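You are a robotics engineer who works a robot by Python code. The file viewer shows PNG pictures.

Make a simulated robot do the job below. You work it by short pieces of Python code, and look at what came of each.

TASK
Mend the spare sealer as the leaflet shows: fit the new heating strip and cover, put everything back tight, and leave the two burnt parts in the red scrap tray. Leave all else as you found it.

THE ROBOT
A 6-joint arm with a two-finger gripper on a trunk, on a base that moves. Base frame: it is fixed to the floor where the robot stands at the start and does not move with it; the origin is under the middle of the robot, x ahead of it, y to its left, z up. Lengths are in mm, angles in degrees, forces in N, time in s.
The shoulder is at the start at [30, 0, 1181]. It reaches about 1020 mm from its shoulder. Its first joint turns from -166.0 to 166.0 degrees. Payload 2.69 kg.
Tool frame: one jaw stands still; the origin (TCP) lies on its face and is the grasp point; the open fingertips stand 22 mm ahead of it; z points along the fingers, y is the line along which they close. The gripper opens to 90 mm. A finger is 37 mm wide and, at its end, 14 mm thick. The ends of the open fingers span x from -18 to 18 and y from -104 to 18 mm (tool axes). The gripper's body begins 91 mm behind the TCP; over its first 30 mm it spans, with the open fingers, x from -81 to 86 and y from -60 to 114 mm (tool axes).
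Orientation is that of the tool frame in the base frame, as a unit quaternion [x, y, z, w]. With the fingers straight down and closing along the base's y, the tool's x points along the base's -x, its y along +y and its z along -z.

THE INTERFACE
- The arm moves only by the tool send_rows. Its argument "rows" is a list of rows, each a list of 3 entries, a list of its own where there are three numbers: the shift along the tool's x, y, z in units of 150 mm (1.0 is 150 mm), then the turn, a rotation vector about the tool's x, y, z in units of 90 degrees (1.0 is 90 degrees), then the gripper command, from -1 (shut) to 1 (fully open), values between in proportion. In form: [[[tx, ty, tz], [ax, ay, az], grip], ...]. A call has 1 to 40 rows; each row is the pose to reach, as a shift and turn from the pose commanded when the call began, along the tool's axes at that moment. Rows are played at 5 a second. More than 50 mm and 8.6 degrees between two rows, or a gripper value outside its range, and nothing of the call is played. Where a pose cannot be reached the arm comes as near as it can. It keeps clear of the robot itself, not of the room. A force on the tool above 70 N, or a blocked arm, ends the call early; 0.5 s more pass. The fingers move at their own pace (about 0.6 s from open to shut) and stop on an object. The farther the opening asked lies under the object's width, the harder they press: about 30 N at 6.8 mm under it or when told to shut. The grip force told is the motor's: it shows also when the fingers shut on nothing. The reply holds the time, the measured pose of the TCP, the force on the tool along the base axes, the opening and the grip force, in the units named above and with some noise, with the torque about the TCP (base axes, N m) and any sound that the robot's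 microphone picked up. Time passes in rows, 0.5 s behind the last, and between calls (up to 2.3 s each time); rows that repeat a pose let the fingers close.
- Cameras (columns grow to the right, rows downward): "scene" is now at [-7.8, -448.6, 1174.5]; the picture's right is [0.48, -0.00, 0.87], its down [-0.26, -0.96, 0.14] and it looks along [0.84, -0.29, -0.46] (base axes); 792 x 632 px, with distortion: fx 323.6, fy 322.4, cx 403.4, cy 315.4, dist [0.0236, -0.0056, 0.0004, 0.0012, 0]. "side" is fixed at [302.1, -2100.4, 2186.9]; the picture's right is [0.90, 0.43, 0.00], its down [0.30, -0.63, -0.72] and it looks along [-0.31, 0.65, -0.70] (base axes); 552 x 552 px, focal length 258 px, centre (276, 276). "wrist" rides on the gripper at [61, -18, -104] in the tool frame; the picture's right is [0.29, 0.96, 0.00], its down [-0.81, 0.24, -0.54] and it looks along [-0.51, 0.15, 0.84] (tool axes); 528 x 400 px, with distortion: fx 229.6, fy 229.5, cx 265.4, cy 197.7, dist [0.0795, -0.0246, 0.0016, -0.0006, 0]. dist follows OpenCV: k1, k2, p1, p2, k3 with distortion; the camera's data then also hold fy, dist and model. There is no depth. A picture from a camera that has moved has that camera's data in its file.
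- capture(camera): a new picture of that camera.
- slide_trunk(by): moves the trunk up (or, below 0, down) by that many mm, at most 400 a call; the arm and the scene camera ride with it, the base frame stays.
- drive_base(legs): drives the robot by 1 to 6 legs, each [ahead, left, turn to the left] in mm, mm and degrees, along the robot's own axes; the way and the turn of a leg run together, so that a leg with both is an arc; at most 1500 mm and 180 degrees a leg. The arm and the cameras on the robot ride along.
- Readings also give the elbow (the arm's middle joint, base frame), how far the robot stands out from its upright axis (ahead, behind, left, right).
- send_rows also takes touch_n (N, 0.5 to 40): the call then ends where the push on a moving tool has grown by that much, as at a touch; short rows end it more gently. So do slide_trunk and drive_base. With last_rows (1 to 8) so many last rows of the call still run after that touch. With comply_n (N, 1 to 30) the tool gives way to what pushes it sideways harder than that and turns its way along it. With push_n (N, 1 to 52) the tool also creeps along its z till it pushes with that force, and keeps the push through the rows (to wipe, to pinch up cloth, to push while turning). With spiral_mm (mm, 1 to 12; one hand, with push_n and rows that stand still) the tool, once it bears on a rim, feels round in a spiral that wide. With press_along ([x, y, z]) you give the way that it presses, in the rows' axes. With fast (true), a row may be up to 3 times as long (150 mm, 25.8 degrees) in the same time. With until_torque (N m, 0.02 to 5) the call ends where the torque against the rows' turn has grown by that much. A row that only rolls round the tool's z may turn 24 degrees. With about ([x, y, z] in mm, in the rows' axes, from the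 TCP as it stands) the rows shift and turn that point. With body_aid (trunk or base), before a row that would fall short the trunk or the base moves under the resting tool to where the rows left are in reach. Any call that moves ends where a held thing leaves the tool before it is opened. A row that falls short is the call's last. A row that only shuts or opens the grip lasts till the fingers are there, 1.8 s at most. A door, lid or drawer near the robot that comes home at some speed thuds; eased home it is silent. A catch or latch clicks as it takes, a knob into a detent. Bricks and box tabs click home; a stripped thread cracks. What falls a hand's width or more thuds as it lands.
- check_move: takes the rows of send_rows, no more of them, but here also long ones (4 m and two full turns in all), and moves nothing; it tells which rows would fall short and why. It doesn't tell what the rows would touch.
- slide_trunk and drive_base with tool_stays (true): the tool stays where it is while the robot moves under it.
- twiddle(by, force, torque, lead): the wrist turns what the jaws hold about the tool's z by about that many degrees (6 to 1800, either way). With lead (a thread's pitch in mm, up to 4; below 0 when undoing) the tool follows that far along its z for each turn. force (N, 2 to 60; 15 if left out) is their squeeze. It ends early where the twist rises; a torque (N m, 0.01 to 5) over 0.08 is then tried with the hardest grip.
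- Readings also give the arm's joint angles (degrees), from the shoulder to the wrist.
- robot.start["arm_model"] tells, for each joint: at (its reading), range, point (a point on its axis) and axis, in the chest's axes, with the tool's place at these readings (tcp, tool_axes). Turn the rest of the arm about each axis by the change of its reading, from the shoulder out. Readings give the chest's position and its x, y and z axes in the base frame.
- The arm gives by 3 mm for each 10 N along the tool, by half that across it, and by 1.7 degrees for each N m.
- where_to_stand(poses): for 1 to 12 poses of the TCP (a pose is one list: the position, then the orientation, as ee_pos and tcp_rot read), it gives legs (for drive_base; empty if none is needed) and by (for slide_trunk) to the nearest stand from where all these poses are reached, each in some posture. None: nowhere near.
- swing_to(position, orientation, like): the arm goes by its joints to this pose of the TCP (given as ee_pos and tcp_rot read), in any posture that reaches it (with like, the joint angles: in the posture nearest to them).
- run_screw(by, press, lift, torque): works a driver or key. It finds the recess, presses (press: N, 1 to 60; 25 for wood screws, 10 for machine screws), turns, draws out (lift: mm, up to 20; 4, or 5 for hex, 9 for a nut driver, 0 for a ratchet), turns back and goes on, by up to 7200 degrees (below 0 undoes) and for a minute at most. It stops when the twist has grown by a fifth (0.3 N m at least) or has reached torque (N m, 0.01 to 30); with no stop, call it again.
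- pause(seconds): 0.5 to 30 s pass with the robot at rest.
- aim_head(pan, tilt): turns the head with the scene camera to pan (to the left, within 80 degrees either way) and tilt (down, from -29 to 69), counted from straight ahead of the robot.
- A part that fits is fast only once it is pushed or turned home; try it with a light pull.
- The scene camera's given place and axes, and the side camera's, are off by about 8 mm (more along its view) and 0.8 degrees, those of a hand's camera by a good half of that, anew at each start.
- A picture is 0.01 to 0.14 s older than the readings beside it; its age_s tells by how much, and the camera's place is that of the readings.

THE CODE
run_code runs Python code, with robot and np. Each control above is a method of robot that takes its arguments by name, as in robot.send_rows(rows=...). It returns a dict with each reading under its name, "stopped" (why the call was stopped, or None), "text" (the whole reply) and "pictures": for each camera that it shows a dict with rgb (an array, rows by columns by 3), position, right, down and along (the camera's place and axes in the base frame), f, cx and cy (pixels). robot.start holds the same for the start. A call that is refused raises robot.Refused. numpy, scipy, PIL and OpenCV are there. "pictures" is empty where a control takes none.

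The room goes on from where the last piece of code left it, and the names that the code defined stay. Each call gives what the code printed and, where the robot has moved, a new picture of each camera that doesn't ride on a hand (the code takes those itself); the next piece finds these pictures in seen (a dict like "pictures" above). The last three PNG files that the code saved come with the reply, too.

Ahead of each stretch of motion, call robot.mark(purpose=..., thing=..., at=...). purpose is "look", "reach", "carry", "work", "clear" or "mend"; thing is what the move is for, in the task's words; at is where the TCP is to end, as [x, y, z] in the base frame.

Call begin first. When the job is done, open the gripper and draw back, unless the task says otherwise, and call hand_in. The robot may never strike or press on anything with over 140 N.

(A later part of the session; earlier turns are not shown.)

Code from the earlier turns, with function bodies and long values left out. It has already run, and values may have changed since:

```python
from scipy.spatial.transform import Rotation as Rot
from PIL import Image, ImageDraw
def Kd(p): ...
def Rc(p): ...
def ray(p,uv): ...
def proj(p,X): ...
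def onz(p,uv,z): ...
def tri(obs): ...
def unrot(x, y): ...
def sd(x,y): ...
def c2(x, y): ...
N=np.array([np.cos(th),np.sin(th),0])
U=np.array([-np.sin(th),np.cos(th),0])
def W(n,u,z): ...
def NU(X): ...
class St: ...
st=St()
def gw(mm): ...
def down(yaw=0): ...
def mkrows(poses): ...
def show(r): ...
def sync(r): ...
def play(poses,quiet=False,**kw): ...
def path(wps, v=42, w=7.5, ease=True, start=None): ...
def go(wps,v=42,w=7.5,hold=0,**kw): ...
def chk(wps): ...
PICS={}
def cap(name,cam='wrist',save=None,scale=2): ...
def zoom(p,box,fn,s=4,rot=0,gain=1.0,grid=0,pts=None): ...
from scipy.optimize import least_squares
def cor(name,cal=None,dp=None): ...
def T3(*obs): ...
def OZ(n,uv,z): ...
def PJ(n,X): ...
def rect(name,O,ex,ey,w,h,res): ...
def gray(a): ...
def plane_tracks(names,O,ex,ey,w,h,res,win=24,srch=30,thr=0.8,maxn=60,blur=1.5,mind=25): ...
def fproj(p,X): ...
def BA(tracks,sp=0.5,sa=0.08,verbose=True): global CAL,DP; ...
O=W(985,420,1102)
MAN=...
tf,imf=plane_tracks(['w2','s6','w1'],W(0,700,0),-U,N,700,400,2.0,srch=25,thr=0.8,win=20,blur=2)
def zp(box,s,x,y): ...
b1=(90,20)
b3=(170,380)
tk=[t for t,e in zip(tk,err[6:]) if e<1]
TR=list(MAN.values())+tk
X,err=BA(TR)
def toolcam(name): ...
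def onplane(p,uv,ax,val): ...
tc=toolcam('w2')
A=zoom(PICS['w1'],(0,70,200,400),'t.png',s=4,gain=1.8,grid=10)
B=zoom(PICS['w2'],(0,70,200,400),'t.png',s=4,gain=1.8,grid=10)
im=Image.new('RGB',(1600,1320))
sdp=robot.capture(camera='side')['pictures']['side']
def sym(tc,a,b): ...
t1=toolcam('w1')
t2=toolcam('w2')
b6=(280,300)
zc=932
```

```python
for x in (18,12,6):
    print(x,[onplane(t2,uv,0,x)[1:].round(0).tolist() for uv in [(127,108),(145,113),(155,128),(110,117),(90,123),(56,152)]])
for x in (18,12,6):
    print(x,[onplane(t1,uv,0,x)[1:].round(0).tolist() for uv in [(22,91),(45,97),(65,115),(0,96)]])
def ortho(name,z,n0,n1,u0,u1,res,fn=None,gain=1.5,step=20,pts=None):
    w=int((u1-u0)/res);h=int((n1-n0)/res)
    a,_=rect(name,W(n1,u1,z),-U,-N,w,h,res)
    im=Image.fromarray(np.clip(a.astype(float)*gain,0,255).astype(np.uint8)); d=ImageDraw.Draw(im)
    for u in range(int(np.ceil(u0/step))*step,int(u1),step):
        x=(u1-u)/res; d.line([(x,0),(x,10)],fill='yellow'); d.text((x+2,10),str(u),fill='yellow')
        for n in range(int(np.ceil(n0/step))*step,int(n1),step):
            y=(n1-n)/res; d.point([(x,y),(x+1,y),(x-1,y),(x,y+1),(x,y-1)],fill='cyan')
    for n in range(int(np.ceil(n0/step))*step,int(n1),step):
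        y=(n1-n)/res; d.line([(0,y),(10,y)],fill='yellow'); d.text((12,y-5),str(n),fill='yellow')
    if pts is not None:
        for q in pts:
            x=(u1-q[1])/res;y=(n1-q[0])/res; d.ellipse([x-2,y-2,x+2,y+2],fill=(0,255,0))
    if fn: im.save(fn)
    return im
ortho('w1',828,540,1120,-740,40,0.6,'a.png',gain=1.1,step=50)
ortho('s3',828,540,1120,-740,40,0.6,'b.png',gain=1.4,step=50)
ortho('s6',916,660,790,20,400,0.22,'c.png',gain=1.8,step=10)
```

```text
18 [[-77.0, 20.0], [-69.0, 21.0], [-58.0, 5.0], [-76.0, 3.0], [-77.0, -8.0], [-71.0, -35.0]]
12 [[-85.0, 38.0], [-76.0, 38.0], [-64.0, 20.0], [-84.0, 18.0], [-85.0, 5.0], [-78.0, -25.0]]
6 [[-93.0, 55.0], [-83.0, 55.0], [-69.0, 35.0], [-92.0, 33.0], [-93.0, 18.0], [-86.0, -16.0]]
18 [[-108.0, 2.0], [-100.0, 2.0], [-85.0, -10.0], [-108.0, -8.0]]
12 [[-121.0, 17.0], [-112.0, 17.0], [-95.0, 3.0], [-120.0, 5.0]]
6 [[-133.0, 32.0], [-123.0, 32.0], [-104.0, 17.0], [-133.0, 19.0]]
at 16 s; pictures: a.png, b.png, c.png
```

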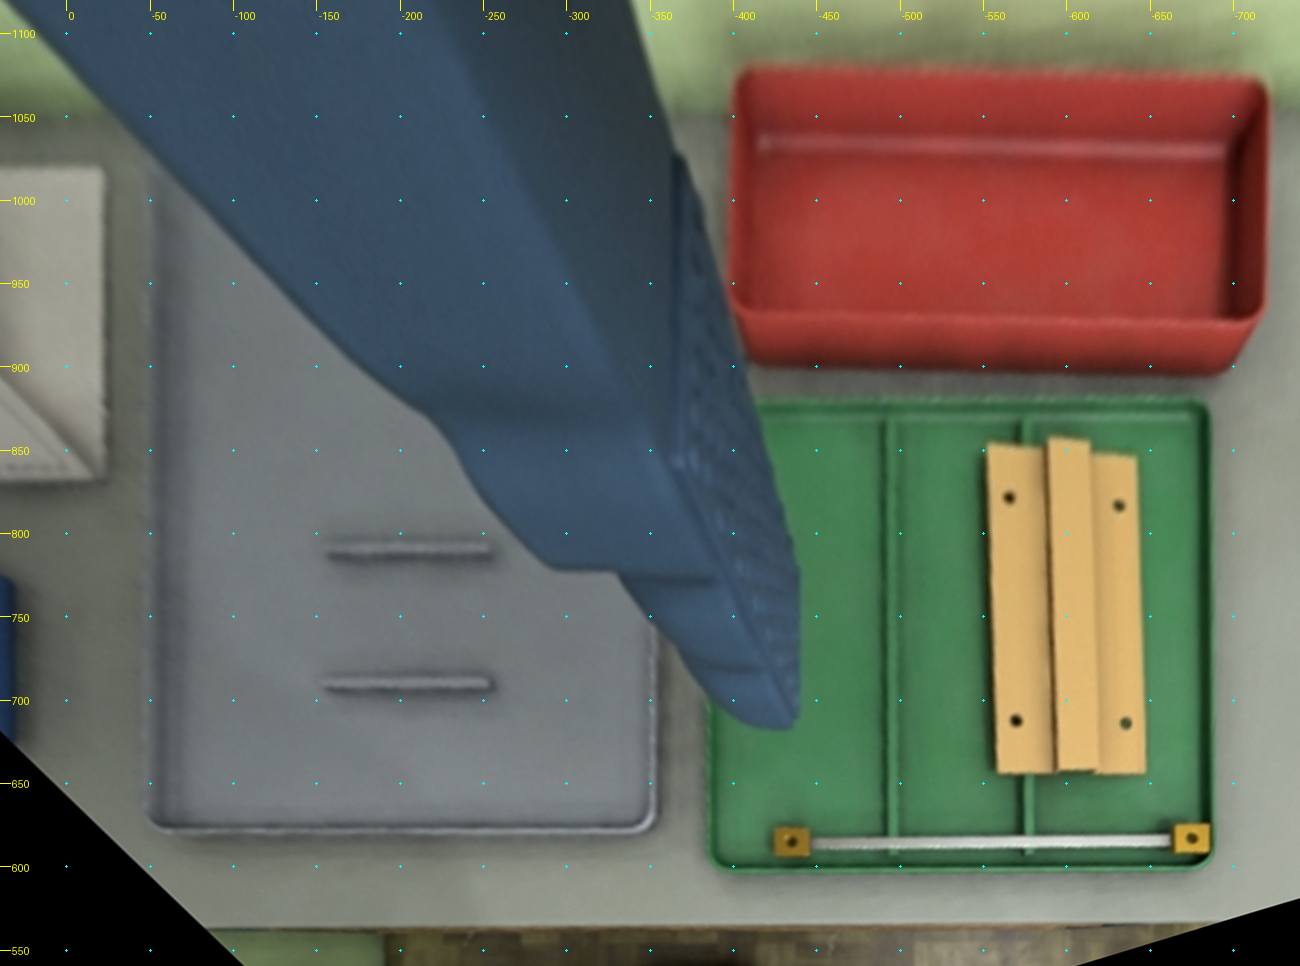

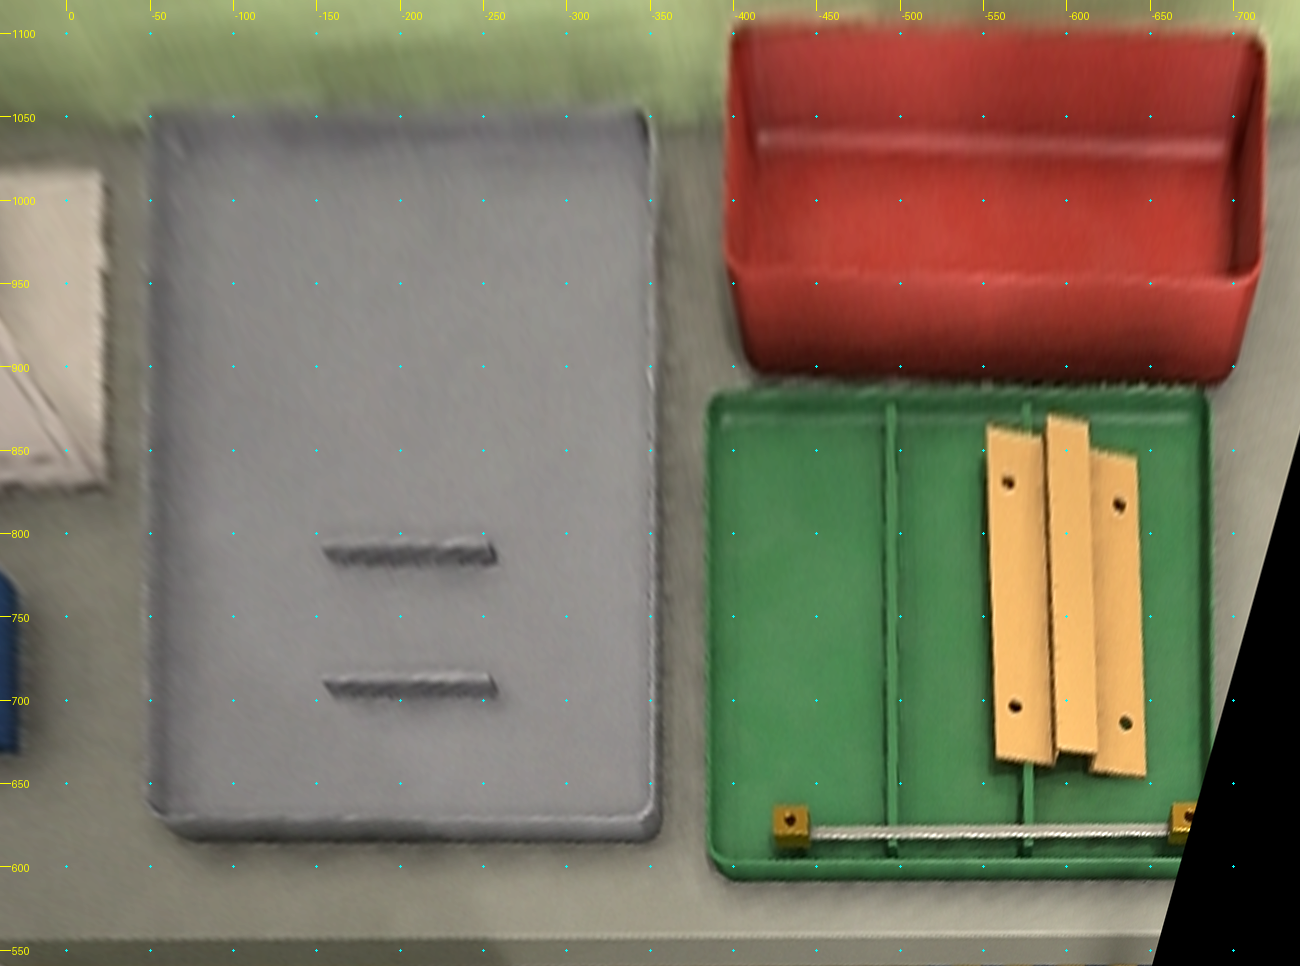

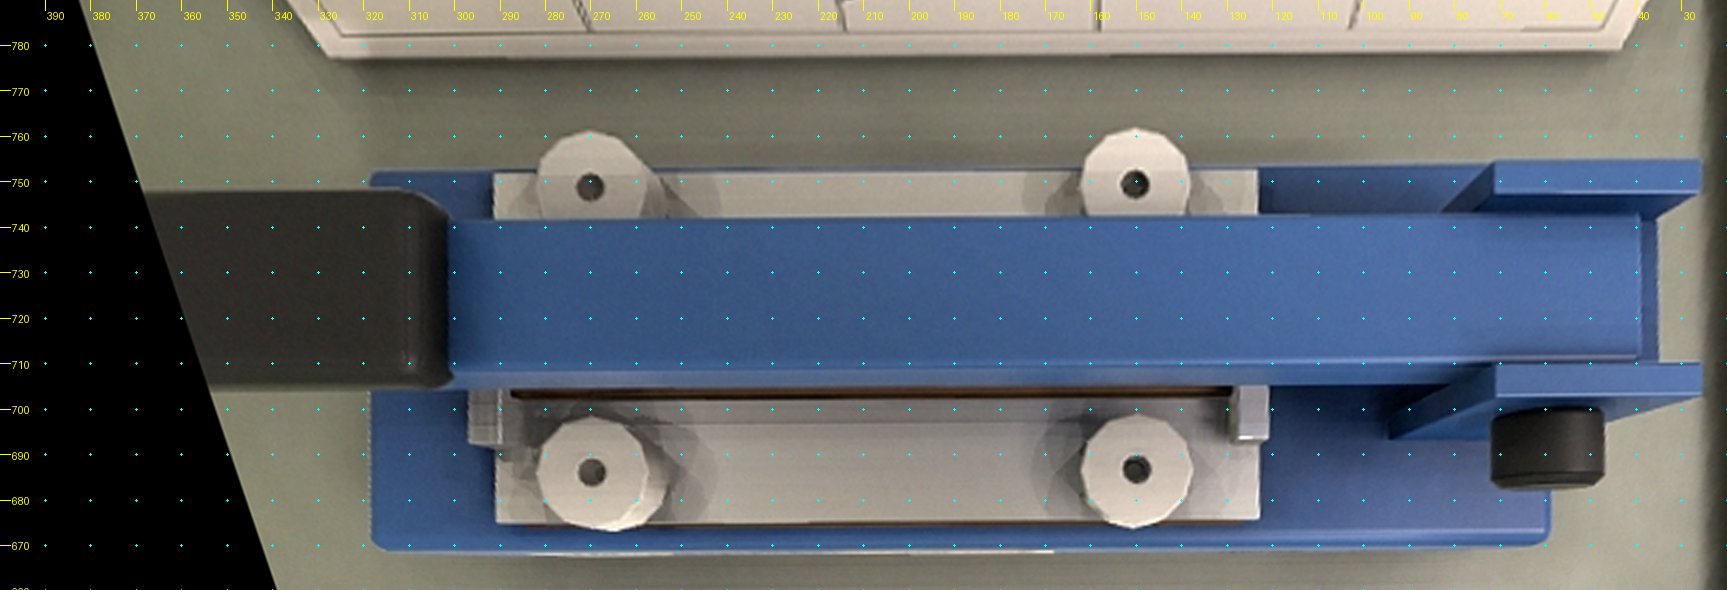

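```python
def mark(purpose,thing,nuz): robot.mark(purpose=purpose,thing=thing,at=[float(round(x,1)) for x in W(*nuz)])
mark('reach','hinge pin',(676,74,927))
r=go([(W(672,76,975),down(0),gw(40))],v=30)
cap('w3');cap('s7','scene')
zoom(PICS['w3'],(100,60,430,300),'a.png',s=5,gain=1.5,grid=10,pts=PJ('w3',[(684,60,916),(699.7,79.5,932),(699.7,38,932),(699.7,38,875),(688.6,148.5,900.5)]))
```

```text
t 17.5 nuz [672.7   74.12 976.9 ] F(nuz) [-0.29  0.34 -0.3 ] T [ 0.01 -0.01  0.02] w 39.6 ff 0.0 stop None
   >> joints allow a turn about the tool's z of: [140.0, -200.0]
at 17 s; pictures: scene, side, a.png
```

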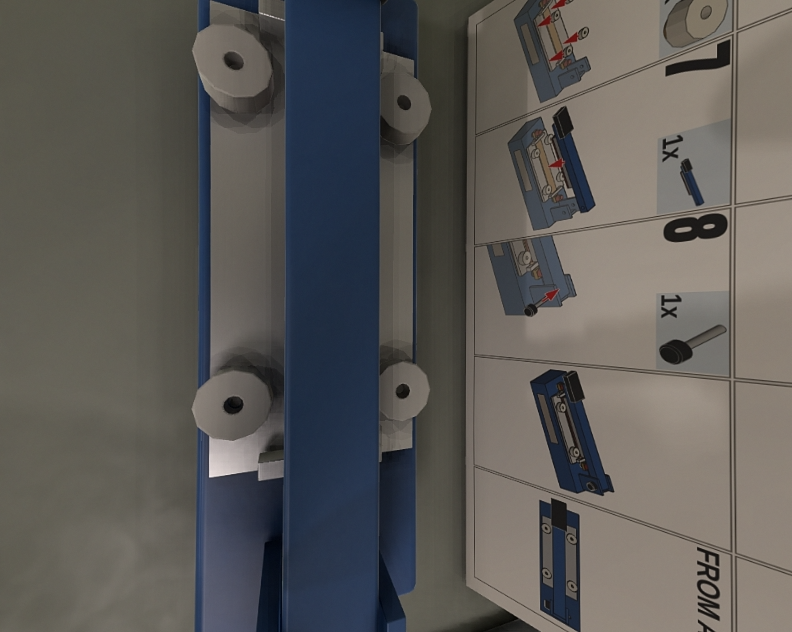

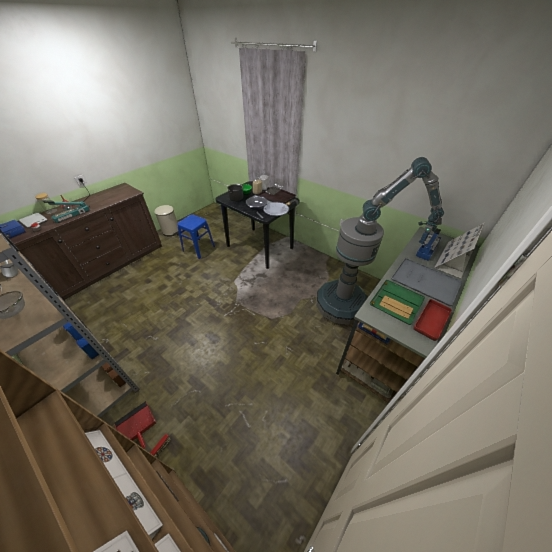

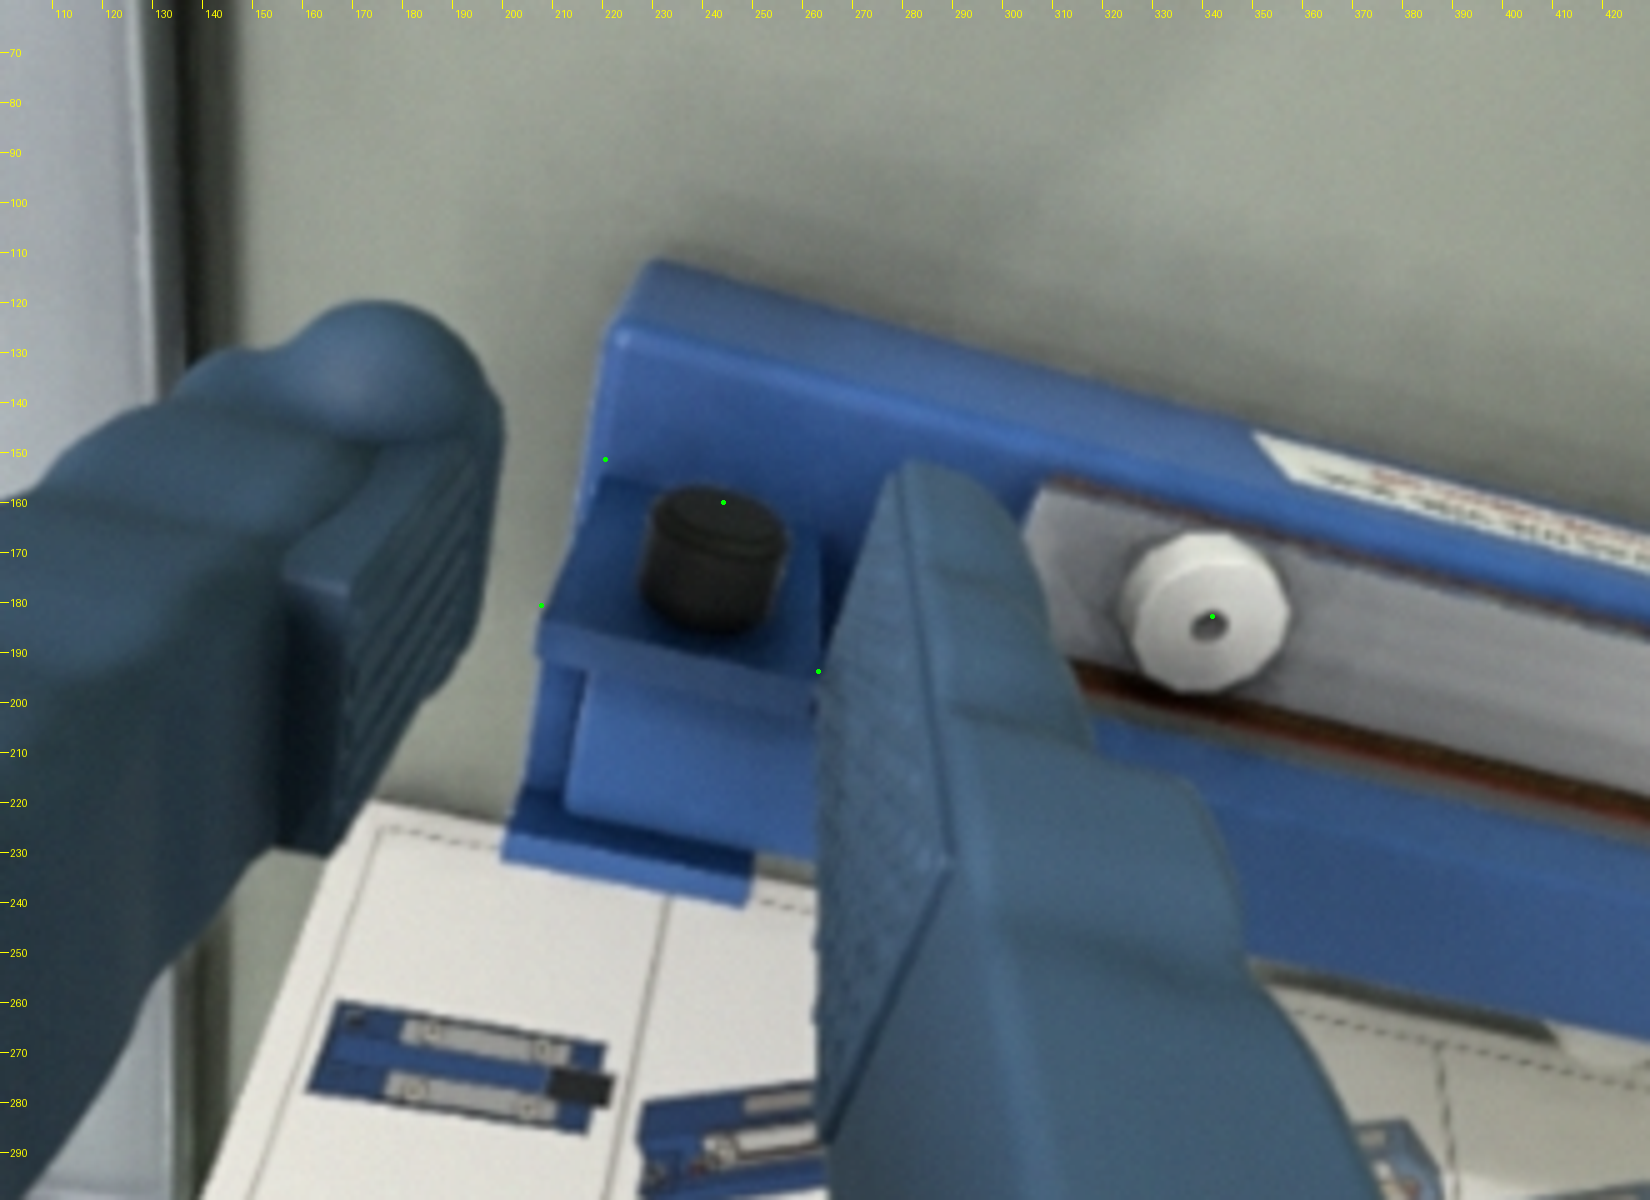

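```python
def sync(r):
    st.R=Rot.from_quat(r['tcp_rot']); F=st.R.inv().apply(np.array(r['force'],float))
    if np.linalg.norm(F)<2: F=F*0
    st.p=np.array(r['ee_pos'],float)-st.R.apply(F*np.array([.15,.15,.3]))
def play(poses,quiet=False,keep=False,**kw):
    r=None
    for i in range(0,len(poses),40):
        ch=poses[i:i+40]
        r=robot.send_rows(rows=mkrows(ch),**kw); st.last=r; st.g=ch[-1][2]
        if keep and not r['stopped']: st.p=np.array(ch[-1][0],float); st.R=ch[-1][1]
        else: sync(r)
        if r['stopped']: break
    if not quiet: show(r)
    return r
def show(r):
    e=(Rot.from_quat(r['tcp_rot'])*down(0).inv()).as_rotvec(degrees=True)
    zt=NU(Rot.from_quat(r['tcp_rot']).apply([0,0,1])); yt=NU(Rot.from_quat(r['tcp_rot']).apply([0,1,0]))
    print('t',r['clock'],'nuz',NU(r['ee_pos']),'yaw %.1f lean n %.2f u %.2f'%(np.degrees(np.arctan2(-yt[0],yt[1])),np.degrees(np.arcsin(zt[0])),np.degrees(np.arcsin(zt[1]))),'F',NU(r['force']),'T',NU(r['wrist_torque']),'w',r['grip_width'],'ff',r['finger_force'],'stop',r['stopped'])
    known=('clock','ee_pos','tcp_rot','force:','wrist_torque','grip_width','finger_force','joint','elbow','trunk travel','robot x','stands out','chest','head pan')
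    for l in r['text'].split('\n'):
        if not l.startswith(known): print('   >>',l)
sync(st.last); show(st.last)
def blob(name,uv,rad=6,dark=True,ch=None):
    a=PICS[name]['rgb'].astype(float); g=a.mean(2) if ch is None else a[...,ch]
    x,y=uv
    for _ in range(4):
        xs,ys=np.meshgrid(np.arange(int(round(x))-rad-2,int(round(x))+rad+3),np.arange(int(round(y))-rad-2,int(round(y))+rad+3))
        v=g[ys,xs]; d=np.hypot(xs-x,ys-y); bg=np.median(v[(d>rad)&(d<rad+2)]); fg=np.percentile(v[d<rad],8 if dark else 92)
        w=np.clip(((v-bg)/(fg-bg)-.2)/.4,0,1)*(d<=rad); x=(w*xs).sum()/w.sum(); y=(w*ys).sum()/w.sum()
    return (float(x),float(y))
for k,n,uv,rad in [('FR','w3',(341.3,184.3),6),('FR','s7',(232.5,404.5),14),('FL','s7',(233,60),14),('BR','s7',(402,391),11),('BL','s7',(404,102),11),('FR','s6',(329.8,347.7),9),('FL','s6',(330.8,138.5),9),('BR','s6',(430,344.5),7),('BL','s6',(430.8,156.8),7),('FR','w2',(320.7,190.7),4),('FL','w2',(415.2,213.3),4),('BR','s5',(144.5,391),11),('BL','s5',(160.5,173.5),11)]:
    b=blob(n,uv,rad); print(k,n,uv,np.round(b,2)); MAN[k][n]=b
MAN['cheekBR']['w3']=zp((100,60),5,501,860)
Xl=X[len(MAN):]; c=Xl.mean(0); nrm=np.linalg.svd(Xl-c)[2][2]; print(NU(nrm),np.std((Xl-c)@nrm))
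ex=-U-(-U@nrm)*nrm; ex/=np.linalg.norm(ex); ey=np.cross(nrm,ex); ey*=-np.sign(ey[2]); O=O-((O-c)@nrm)*nrm
tk,ims=plane_tracks(['s5','s6','s7','s4','w2','w3','w1','s3'],O,ex,ey,640,480,0.7,srch=8,thr=0.85,maxn=90,mind=20,win=20)
print(len(tk),{n:sum(n in t for t in tk) for n in ims})
TR=list(MAN.values())+tk
X,err=BA(TR)
for k,x,e in list(zip(MAN,X,err))[:6]: print(k,NU(x),round(e,2))
print(np.sort(err)[-8:])
```

```text
t 17.5 nuz [672.7   74.12 976.9 ] yaw -0.2 lean n 0.00 u 0.00 F [-0.29  0.34 -0.3 ] T [ 0.01 -0.01  0.02] w 39.6 ff 0.0 stop None
FR w3 (341.3, 184.3) [341.13 185.34]
FR s7 (232.5, 404.5) [232.99 404.95]
FL s7 (233, 60) [233.07  60.61]
BR s7 (402, 391) [402.09 390.96]
BL s7 (404, 102) [403.21 102.14]
FR s6 (329.8, 347.7) [330.06 347.83]
FL s6 (330.8, 138.5) [330.16 138.45]
BR s6 (430, 344.5) [430.04 344.79]
BL s6 (430.8, 156.8) [430.5 157. ]
FR w2 (320.7, 190.7) [320.79 190.87]
FL w2 (415.2, 213.3) [415.24 213.86]
BR s5 (144.5, 391) [144.29 390.95]
BL s5 (160.5, 173.5) [159.48 173.52]
[ 0.87  0.   -0.5 ] 0.09820193488966966
89 {'s5': 89, 's6': 42, 's7': 22, 's4': 88, 'w2': 26, 'w3': 19, 'w1': 19, 's3': 76}
s3 90 med 0.06 max 0.38 [ 0.22  0.05 -0.07  0.01 -0.02 -0.03]
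s4 88 med 0.04 max 0.30 [-0.06 -0.06  0.04 -0.01 -0.    0.02]
s5 91 med 0.03 max 0.17 [-0.11 -0.01  0.03  0.01  0.02  0.02]
s6 48 med 0.04 max 0.19 [ 0.   -0.01  0.02 -0.   -0.01 -0.  ]
s7 26 med 0.04 max 0.16 [ 0.    0.01  0.01  0.    0.02 -0.  ]
w1 33 med 0.10 max 0.43 [-0.1  -0.23  0.12 -0.02 -0.01 -0.02]
w2 30 med 0.09 max 0.58 [ 0.55  0.08 -0.    0.02 -0.04  0.01]
w3 21 med 0.10 max 0.59 [-0.5   0.17 -0.14  0.01  0.03 -0.02]
CAL {'scene': array([-1.79,  7.35,  6.03,  0.21, -0.27, -0.66]), 'wrist': array([ 0.78, -1.96, -0.71, -0.29, -0.27,  0.7 ])} 
sd [1.08 2.1  1.01 0.07 0.11 0.09 2.14 1.03 1.11 0.14 0.08 0.09]
FR [688.97 148.34 900.67] 0.42
FL [688.24 277.91 900.85] 0.27
BR [756.82 148.62 900.32] 0.08
BL [756.11 278.65 900.46] 0.16
cheekBR [747.06  38.31 932.39] 0.58
frameFL [677.25 311.32 884.74] 0.04
[0.32 0.37 0.41 0.42 0.43 0.45 0.58 0.59]
at 17 s; pictures: none, as the robot has not moved
```

```python
r=go([(W(678,76,945),down(0)),(W(678.5,76,927),down(0))],v=15,touch_n=4)
cap('w4')
if not r['stopped']:
    r=go([(W(678.5,66,927),down(0))],v=1.0,touch_n=1.5)
cap('w5')
zoom(PICS['w5'],(140,80,360,280),'a.png',s=6,gain=1.8,grid=10,pts=PJ('w5',[(684,60,916),(699.7,79.5,932),(699.7,38,932),(699.7,38,875),(688.6,148.5,900.5)]))
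```

```text
t 19.9 nuz [677.45  78.13 927.  ] yaw 0.4 lean n 0.01 u -0.11 F [-0.75 -0.3  -0.2 ] T [-0.    0.01 -0.01] w 39.6 ff 0.1 stop None
t 22.8 nuz [679.48  69.05 926.9 ] yaw -0.1 lean n -0.21 u -0.14 F [0.63 0.37 0.4 ] T [0.01 0.02 0.01] w 39.6 ff 0.0 stop stopped in row 12: the force on the tool changed by as much as was asked; the commanded pose now lies on the row's line, as far along as the tool got
   >> stopped in row 12: the force on the tool changed by as much as was asked; the commanded pose now lies on the row's line, as far along as the tool got
at 23 s; pictures: scene, side, a.png
```

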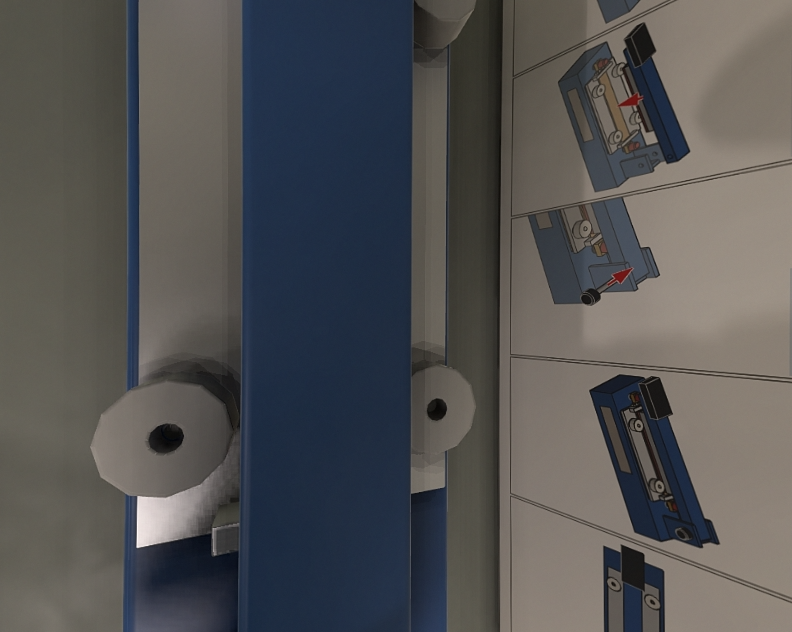

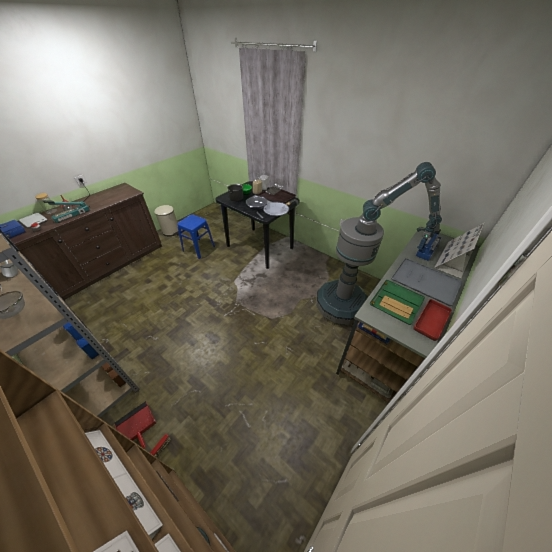

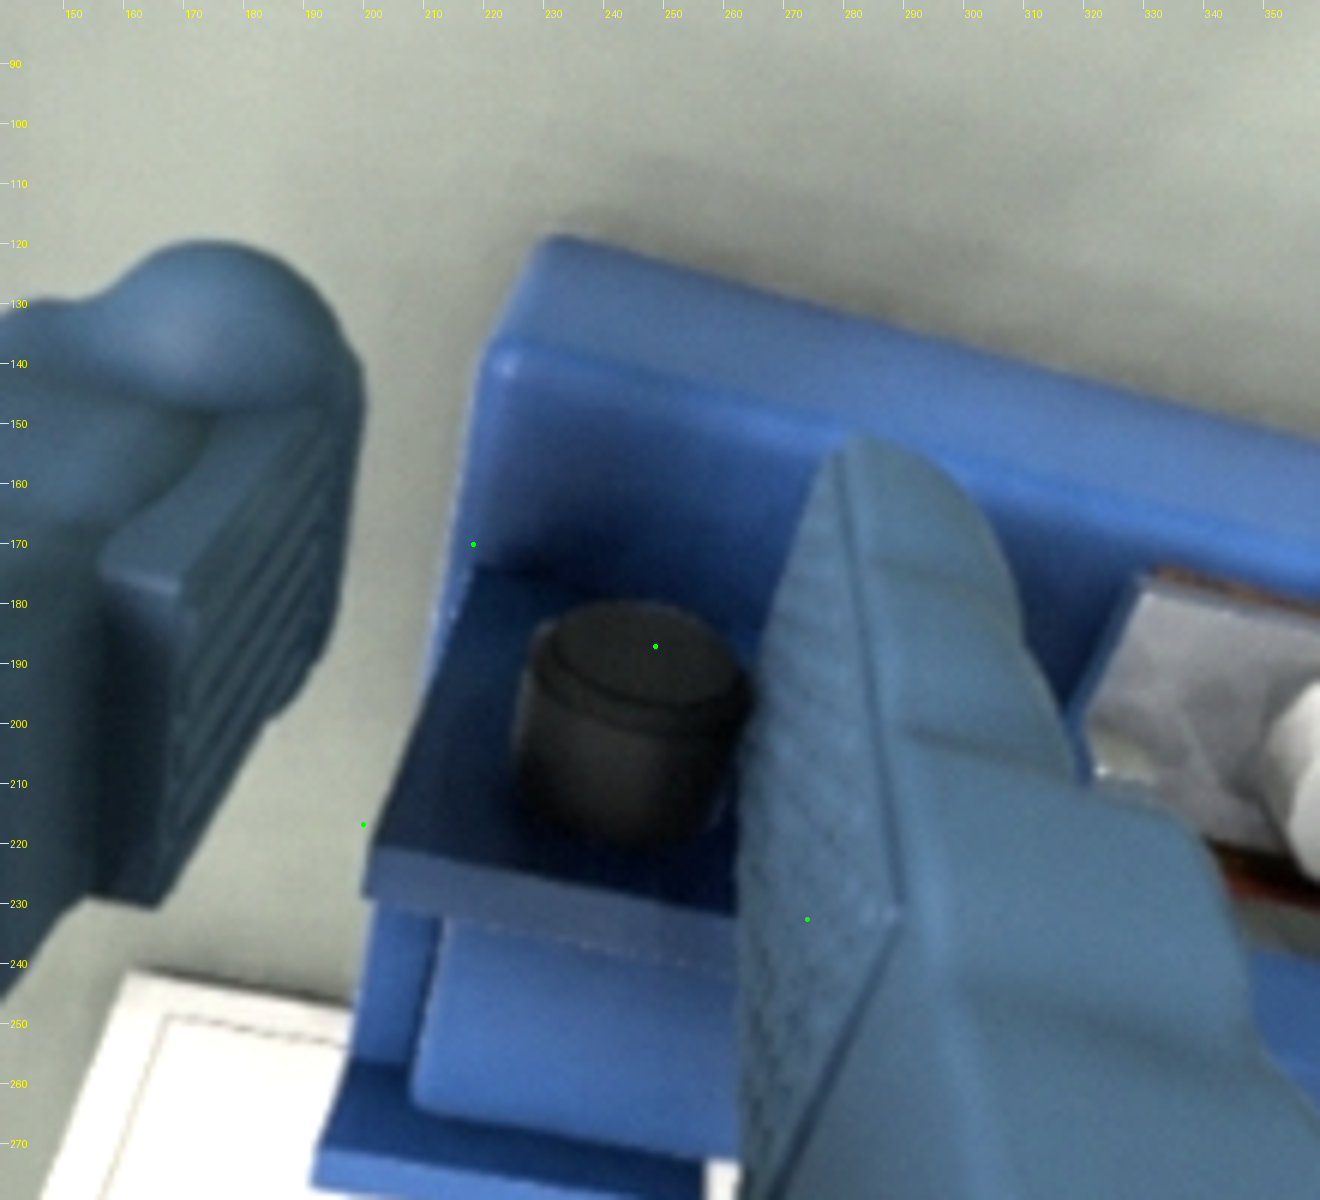

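```python
b5=(140,80);bw3=(100,60)
MAN['fc2']={'s6':zp(b6,6,461,1570),'w5':zp(b5,6,378,846),'w3':zp(bw3,5,540,620)}
MAN['fc4']={'s6':zp(b6,6,535,1552),'w5':zp(b5,6,362,896),'w3':zp(bw3,5,535,655)}
MAN['cheekBR']['w5']=zp(b5,6,311,1186)
MAN['bc2']={'s6':zp(b6,6,883,1463),'w5':zp(b5,6,320,1150)}
MAN['fcb']={'w5':zp(b5,6,474,563),'w3':zp(bw3,5,601,476)}
MAN['armE']={'s6':zp(b6,6,843,1337),'w5':zp(b5,6,413,1106),'w3':zp(bw3,5,564,810)}
MAN['knobF']={'w5':zp(b5,6,638,652),'w3':zp(bw3,5,717,513)}
cap('s8','scene')
MAN['FR']['s8']=blob('s8',(166,438),22);MAN['BR']['s8']=blob('s8',(436,409),14)
tk,ims=plane_tracks(['s5','s6','s7','s8','s4','w2','w3','w4','w5','w1','s3'],O,ex,ey,640,480,0.7,srch=8,thr=0.85,maxn=90,mind=20,win=20)
TR=list(MAN.values())+tk
X,err=BA(TR)
for k,x,e in list(zip(MAN,X,err)):
    if not k.startswith(('cv','rd')): print(k,NU(x),round(e,2))
print(toolcam('w5')['position'], sym(toolcam('w5'),(289.5,232),(264,287)),sym(toolcam('w5'),(278,154),(263,199)))
t5=toolcam('w5');print(sym(t5,zp(b5,6,320,400),zp(b5,6,335,640)),sym(t5,zp(b5,6,178,585),zp(b5,6,160,908)))
```

```text
s3 93 med 0.07 max 0.43 [ 0.21 -0.01 -0.13  0.   -0.   -0.04]
s4 88 med 0.04 max 0.29 [-0.02 -0.04  0.06 -0.01 -0.    0.01]
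s5 92 med 0.03 max 0.18 [-0.13  0.    0.12  0.02  0.01  0.02]
s6 53 med 0.04 max 0.41 [ 0.01  0.02 -0.08 -0.01 -0.02 -0.01]
s7 26 med 0.04 max 0.19 [ 0.07  0.03 -0.02  0.    0.03  0.  ]
s8 14 med 0.07 max 0.12 [-0.08 -0.01  0.08  0.02 -0.02  0.02]
w1 32 med 0.10 max 0.43 [-0.11 -0.15  0.15 -0.03 -0.01 -0.  ]
w2 30 med 0.09 max 0.62 [ 0.67  0.33  0.15  0.01 -0.06  0.05]
w3 26 med 0.10 max 1.81 [-0.19  0.52  0.03 -0.01  0.02  0.01]
w4 12 med 0.08 max 0.14 [-0.03 -0.35  0.19  0.   -0.03 -0.07]
w5 21 med 0.08 max 0.66 [-0.39 -0.34 -0.54  0.03  0.07 -0.02]
CAL {'scene': array([-2.05,  7.31,  5.87,  0.24, -0.23, -0.67]), 'wrist': array([ 0.4 , -2.37, -0.65, -0.31, -0.24,  0.73])} 
sd [1.03 2.07 0.95 0.07 0.1  0.08 2.12 0.9  1.05 0.12 0.07 0.09]
FR [688.82 148.47 900.78] 0.58
FL [688.05 277.97 900.99] 0.28
BR [756.66 148.8  900.5 ] 0.11
BL [755.92 278.79 900.56] 0.19
cheekBR [746.94  38.49 932.49] 0.62
frameFL [677.06 311.36 884.9 ] 0.05
stL [ 611.86 -437.97  843.01] 0.3
stR [ 613.74 -667.46  843.24] 0.16
fc2 [699.45  38.67 933.22] 0.66
fc4 [706.13  38.24 932.6 ] 0.41
bc2 [739.87  38.84 933.51] 0.04
fcb [703.45  37.39 870.41] 0.0
armE [738.72  46.71 926.79] 0.35
knobF [687.03  58.12 910.51] 1.81
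[  62.79  -19.18 -102.85] (array([ 15.18,   2.99, -43.8 ]), array([-15.17,   2.59, -43.65])) (array([16.11,  2.01, 22.29]), array([-16.11,   2.  ,  22.29]))
(array([ 12.04, -43.11,  11.66]), array([-11.92, -39.38,  12.39])) (array([ 13.73, -42.55, -25.1 ]), array([-13.73, -42.2 , -24.99]))
at 23 s; pictures: none, as the robot has not moved
```

```python
def overlay(name,box,s,lines,gain=1.8,fn=None,grid=0,P=None):
    im=zoom(PICS[name],box,'/tmp/t.png',s=s,gain=gain,grid=grid); d=ImageDraw.Draw(im)
    for L in lines:
        q=PJ(name,L) if P is None else proj(P,np.array(L)); q=[((x-box[0]+.5)*s,(y-box[1]+.5)*s) for x,y in q]
        if len(q)==1: d.ellipse([q[0][0]-2,q[0][1]-2,q[0][0]+2,q[0][1]+2],fill=(0,255,0))
        else: d.line(q,fill=(0,255,0),width=1)
    if fn: im.save(fn)
    return im
def tile(ims,fn,cols=None):
    cols=cols or len(ims); w=max(i.width for i in ims);h=max(i.height for i in ims); rows=(len(ims)+cols-1)//cols
    o=Image.new('RGB',(w*cols,h*rows))
    for k,i in enumerate(ims): o.paste(i,(w*(k%cols),h*(k//cols)))
    o.save(fn)
aa=np.linspace(0,2*np.pi,49)
def circn(n,u,z,r): return np.c_[n+0*aa,u+r*np.cos(aa),z+r*np.sin(aa)]
def circz(n,u,z,r): return np.c_[n+r*np.cos(aa),u+r*np.sin(aa),z+0*aa]
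# fit: front face rim (r1), chamfer rim (r2), back rim, from clicked outline points
obs=[('w5',0,[(550,650),(580,615),(640,603),(705,625),(728,665),(700,698),(640,703),(580,685)],b5,6),
     ('w5',1,[(533,660),(570,708),(650,733),(715,728),(750,690)],b5,6),
     ('w5',2,[(520,780),(560,825),(620,845),(680,835),(715,800)],b5,6),
     ('w3',2,[(645,592),(675,622),(715,634),(755,623),(774,597)],bw3,5),
     ('w3',0,[(665,497),(700,485),(745,492),(775,515)],bw3,5),
     ('w3',1,[(652,520),(680,547),(730,561),(775,555)],bw3,5),
     ('s6',1,[(270,1118),(283,1170),(287,1260),(287,1330),(279,1384)],b6,6),
     ('s6',2,[(412,1098),(431,1150),(438,1230),(434,1320),(425,1352)],b6,6),
     ('s6',0,[(250,1140),(260,1220),(261,1300),(256,1360)],b6,6)]
aa2=np.linspace(0,2*np.pi,721)
def resk(x):
    u,z,r1,r2,n0,n1,n2=x; out=[]
    for nm,k,pts,b,s in obs:
        n,r=[(n0,r1),(n1,r2),(n2,r2)][k]; c=PJ(nm,np.c_[n+0*aa2,u+r*np.cos(aa2),z+r*np.sin(aa2)])
        for q in pts: out.append(np.min(np.linalg.norm(c-np.array(zp(b,s,*q)),axis=1)))
    return np.array(out)
o=least_squares(resk,[59,914,10,12,684,686,699],diff_step=None,x_scale=1,loss='soft_l1',method='trf',jac='3-point'); print(o.x,np.abs(o.fun).mean())
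u,z,r1,r2,n0,n1,n2=o.x; L=[circn(n0,u,z,r1),circn(n1,u,z,r2),circn(n2,u,z,r2)]
tile([overlay('w5',(210,160,290,240),7,L,2.5),overlay('w3',(205,135,285,215),7,L,2.5),overlay('s6',(300,465,380,545),7,L,2.5)],'a.png')
```

```text
[ 58.96 915.33   9.3   11.05 684.22 685.55 698.71] 0.8921825931513723
at 23 s; pictures: t.png, a.png
```

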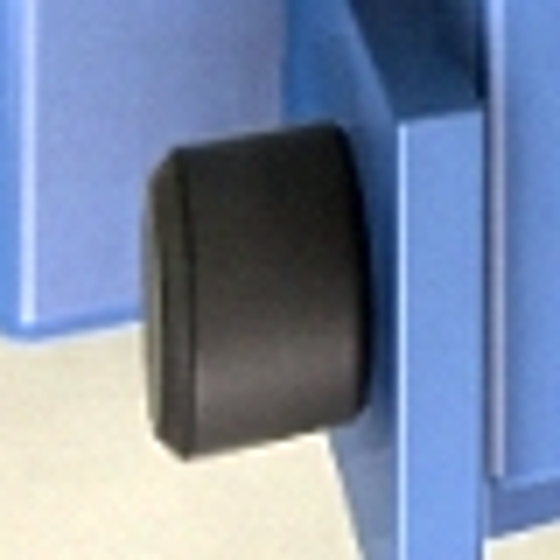

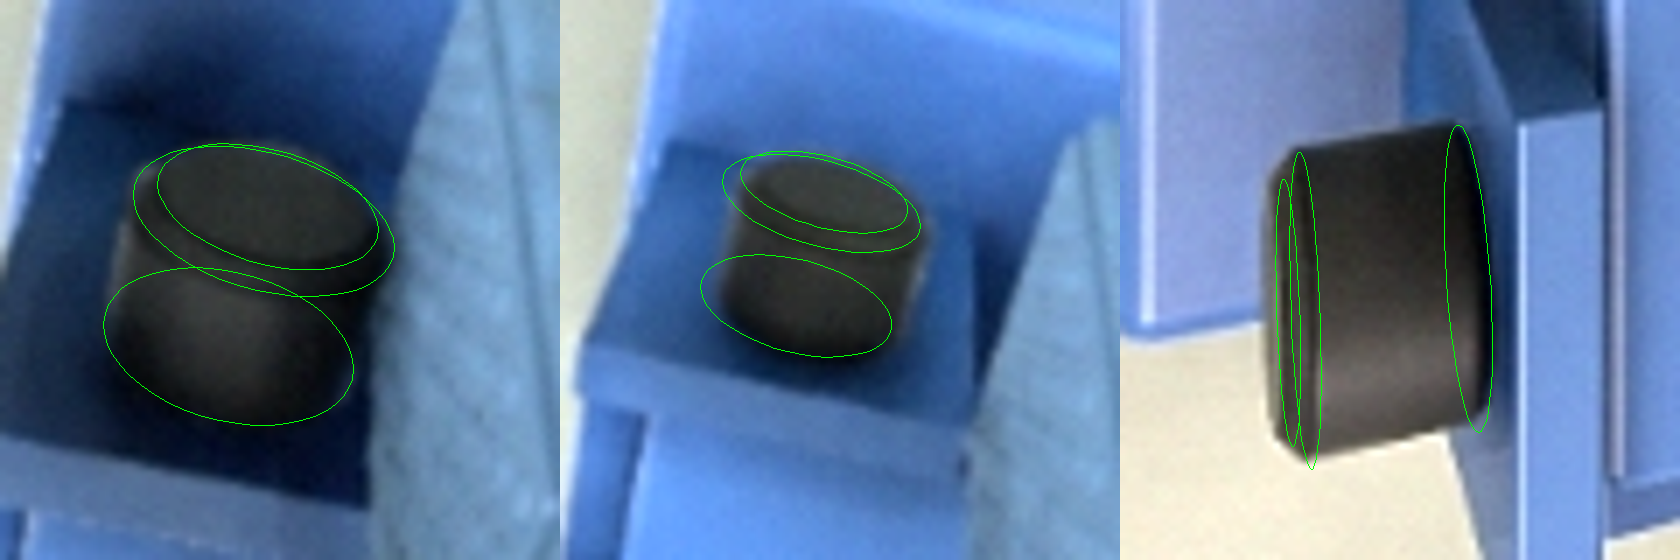

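```python
def grip(mm,n=2,**kw):
    g=gw(mm) if mm>0 else -1.0
    return play([(st.p,st.R,g)]*n,keep=True,**kw)
mark('work','hinge pin',(615,69,927))
r=grip(14,3)
cap('w6')
zoom(PICS['w6'],(140,80,360,280),'a.png',s=6,gain=1.8,grid=10)
```

```text
t 23.9 nuz [679.28  68.59 927.2 ] yaw -0.2 lean n -0.26 u 0.20 F [-0.68 -0.59 -0.9 ] T [ 0.01  0.04 -0.02] w 20.5 ff 29.7 stop None
   >> mean force: [-0.11, -0.43, 0.08]
at 24 s; pictures: scene, side, a.png
```

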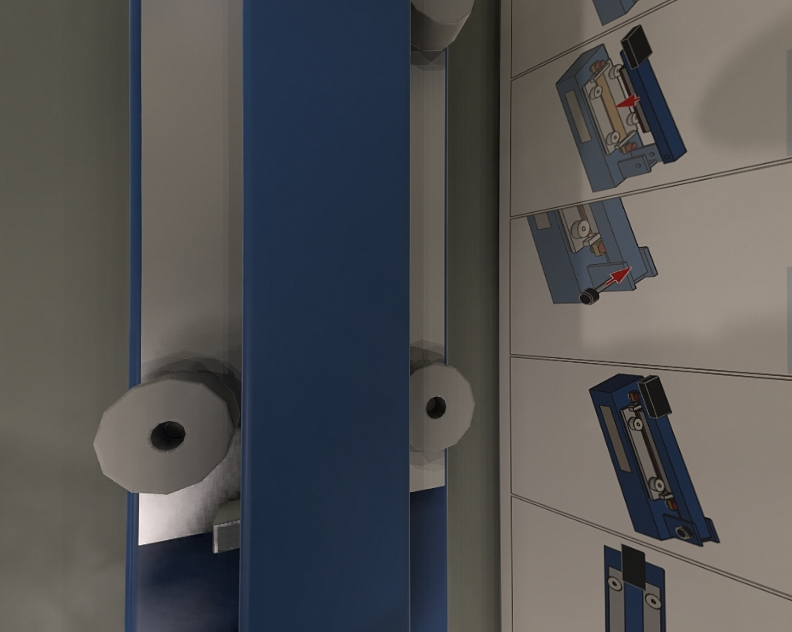

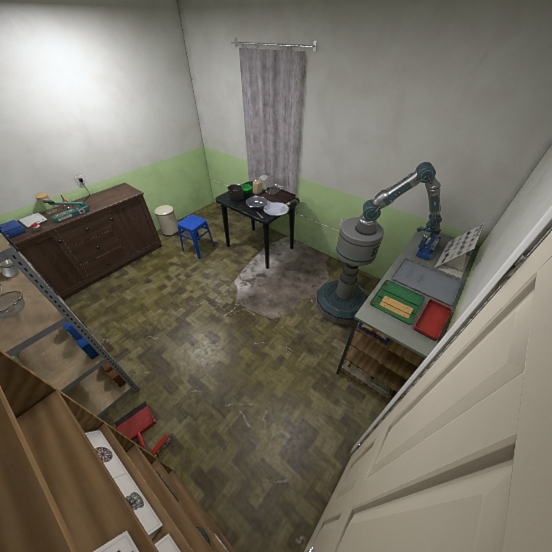

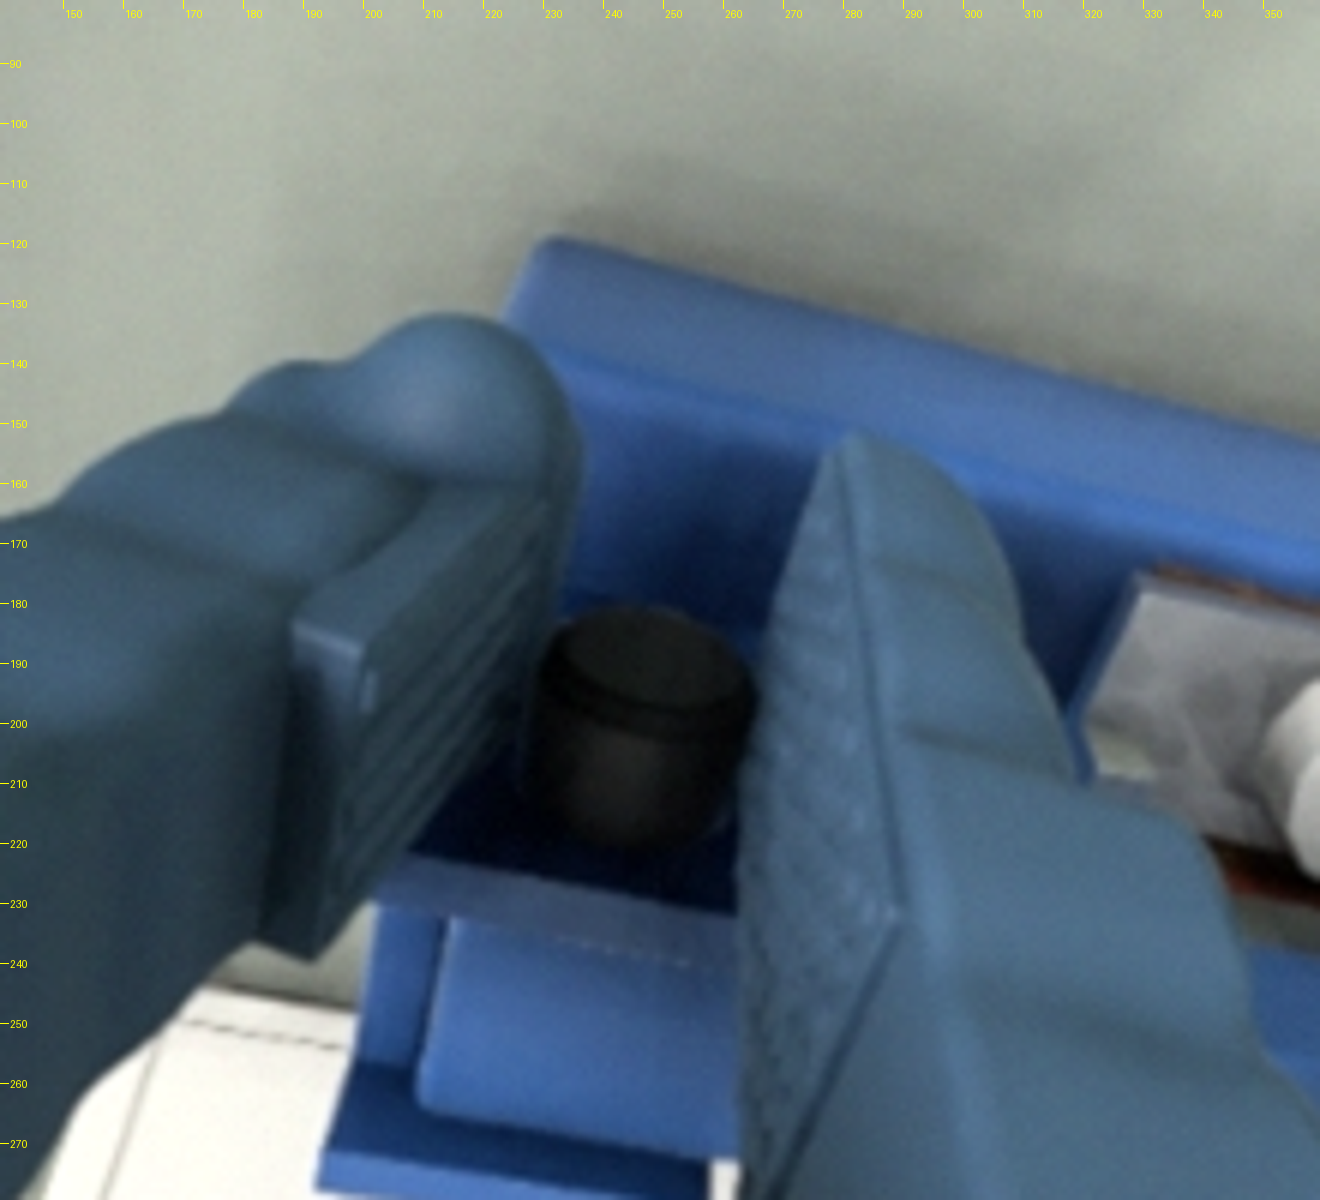

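```python
REC={'pin':(np.array(st.last['ee_pos']),Rot.from_quat(st.last['tcp_rot']))}
p0=NU(st.p)
r=go([(W(p0[0]-62,p0[1]-0.3,p0[2]),st.R)],v=5,touch_n=22)
cap('w7')
zoom(PICS['w7'],(140,110,360,330),'a.png',s=6,gain=1.8,grid=10)
```

```text
t 27.1 nuz [617.83  68.29 925.9 ] yaw -0.2 lean n -0.26 u 0.20 F [ 0.22 -0.05  0.4 ] T [ 0.01 -0.03 -0.03] w 20.5 ff 29.2 stop None
at 27 s; pictures: scene, side, a.png
```

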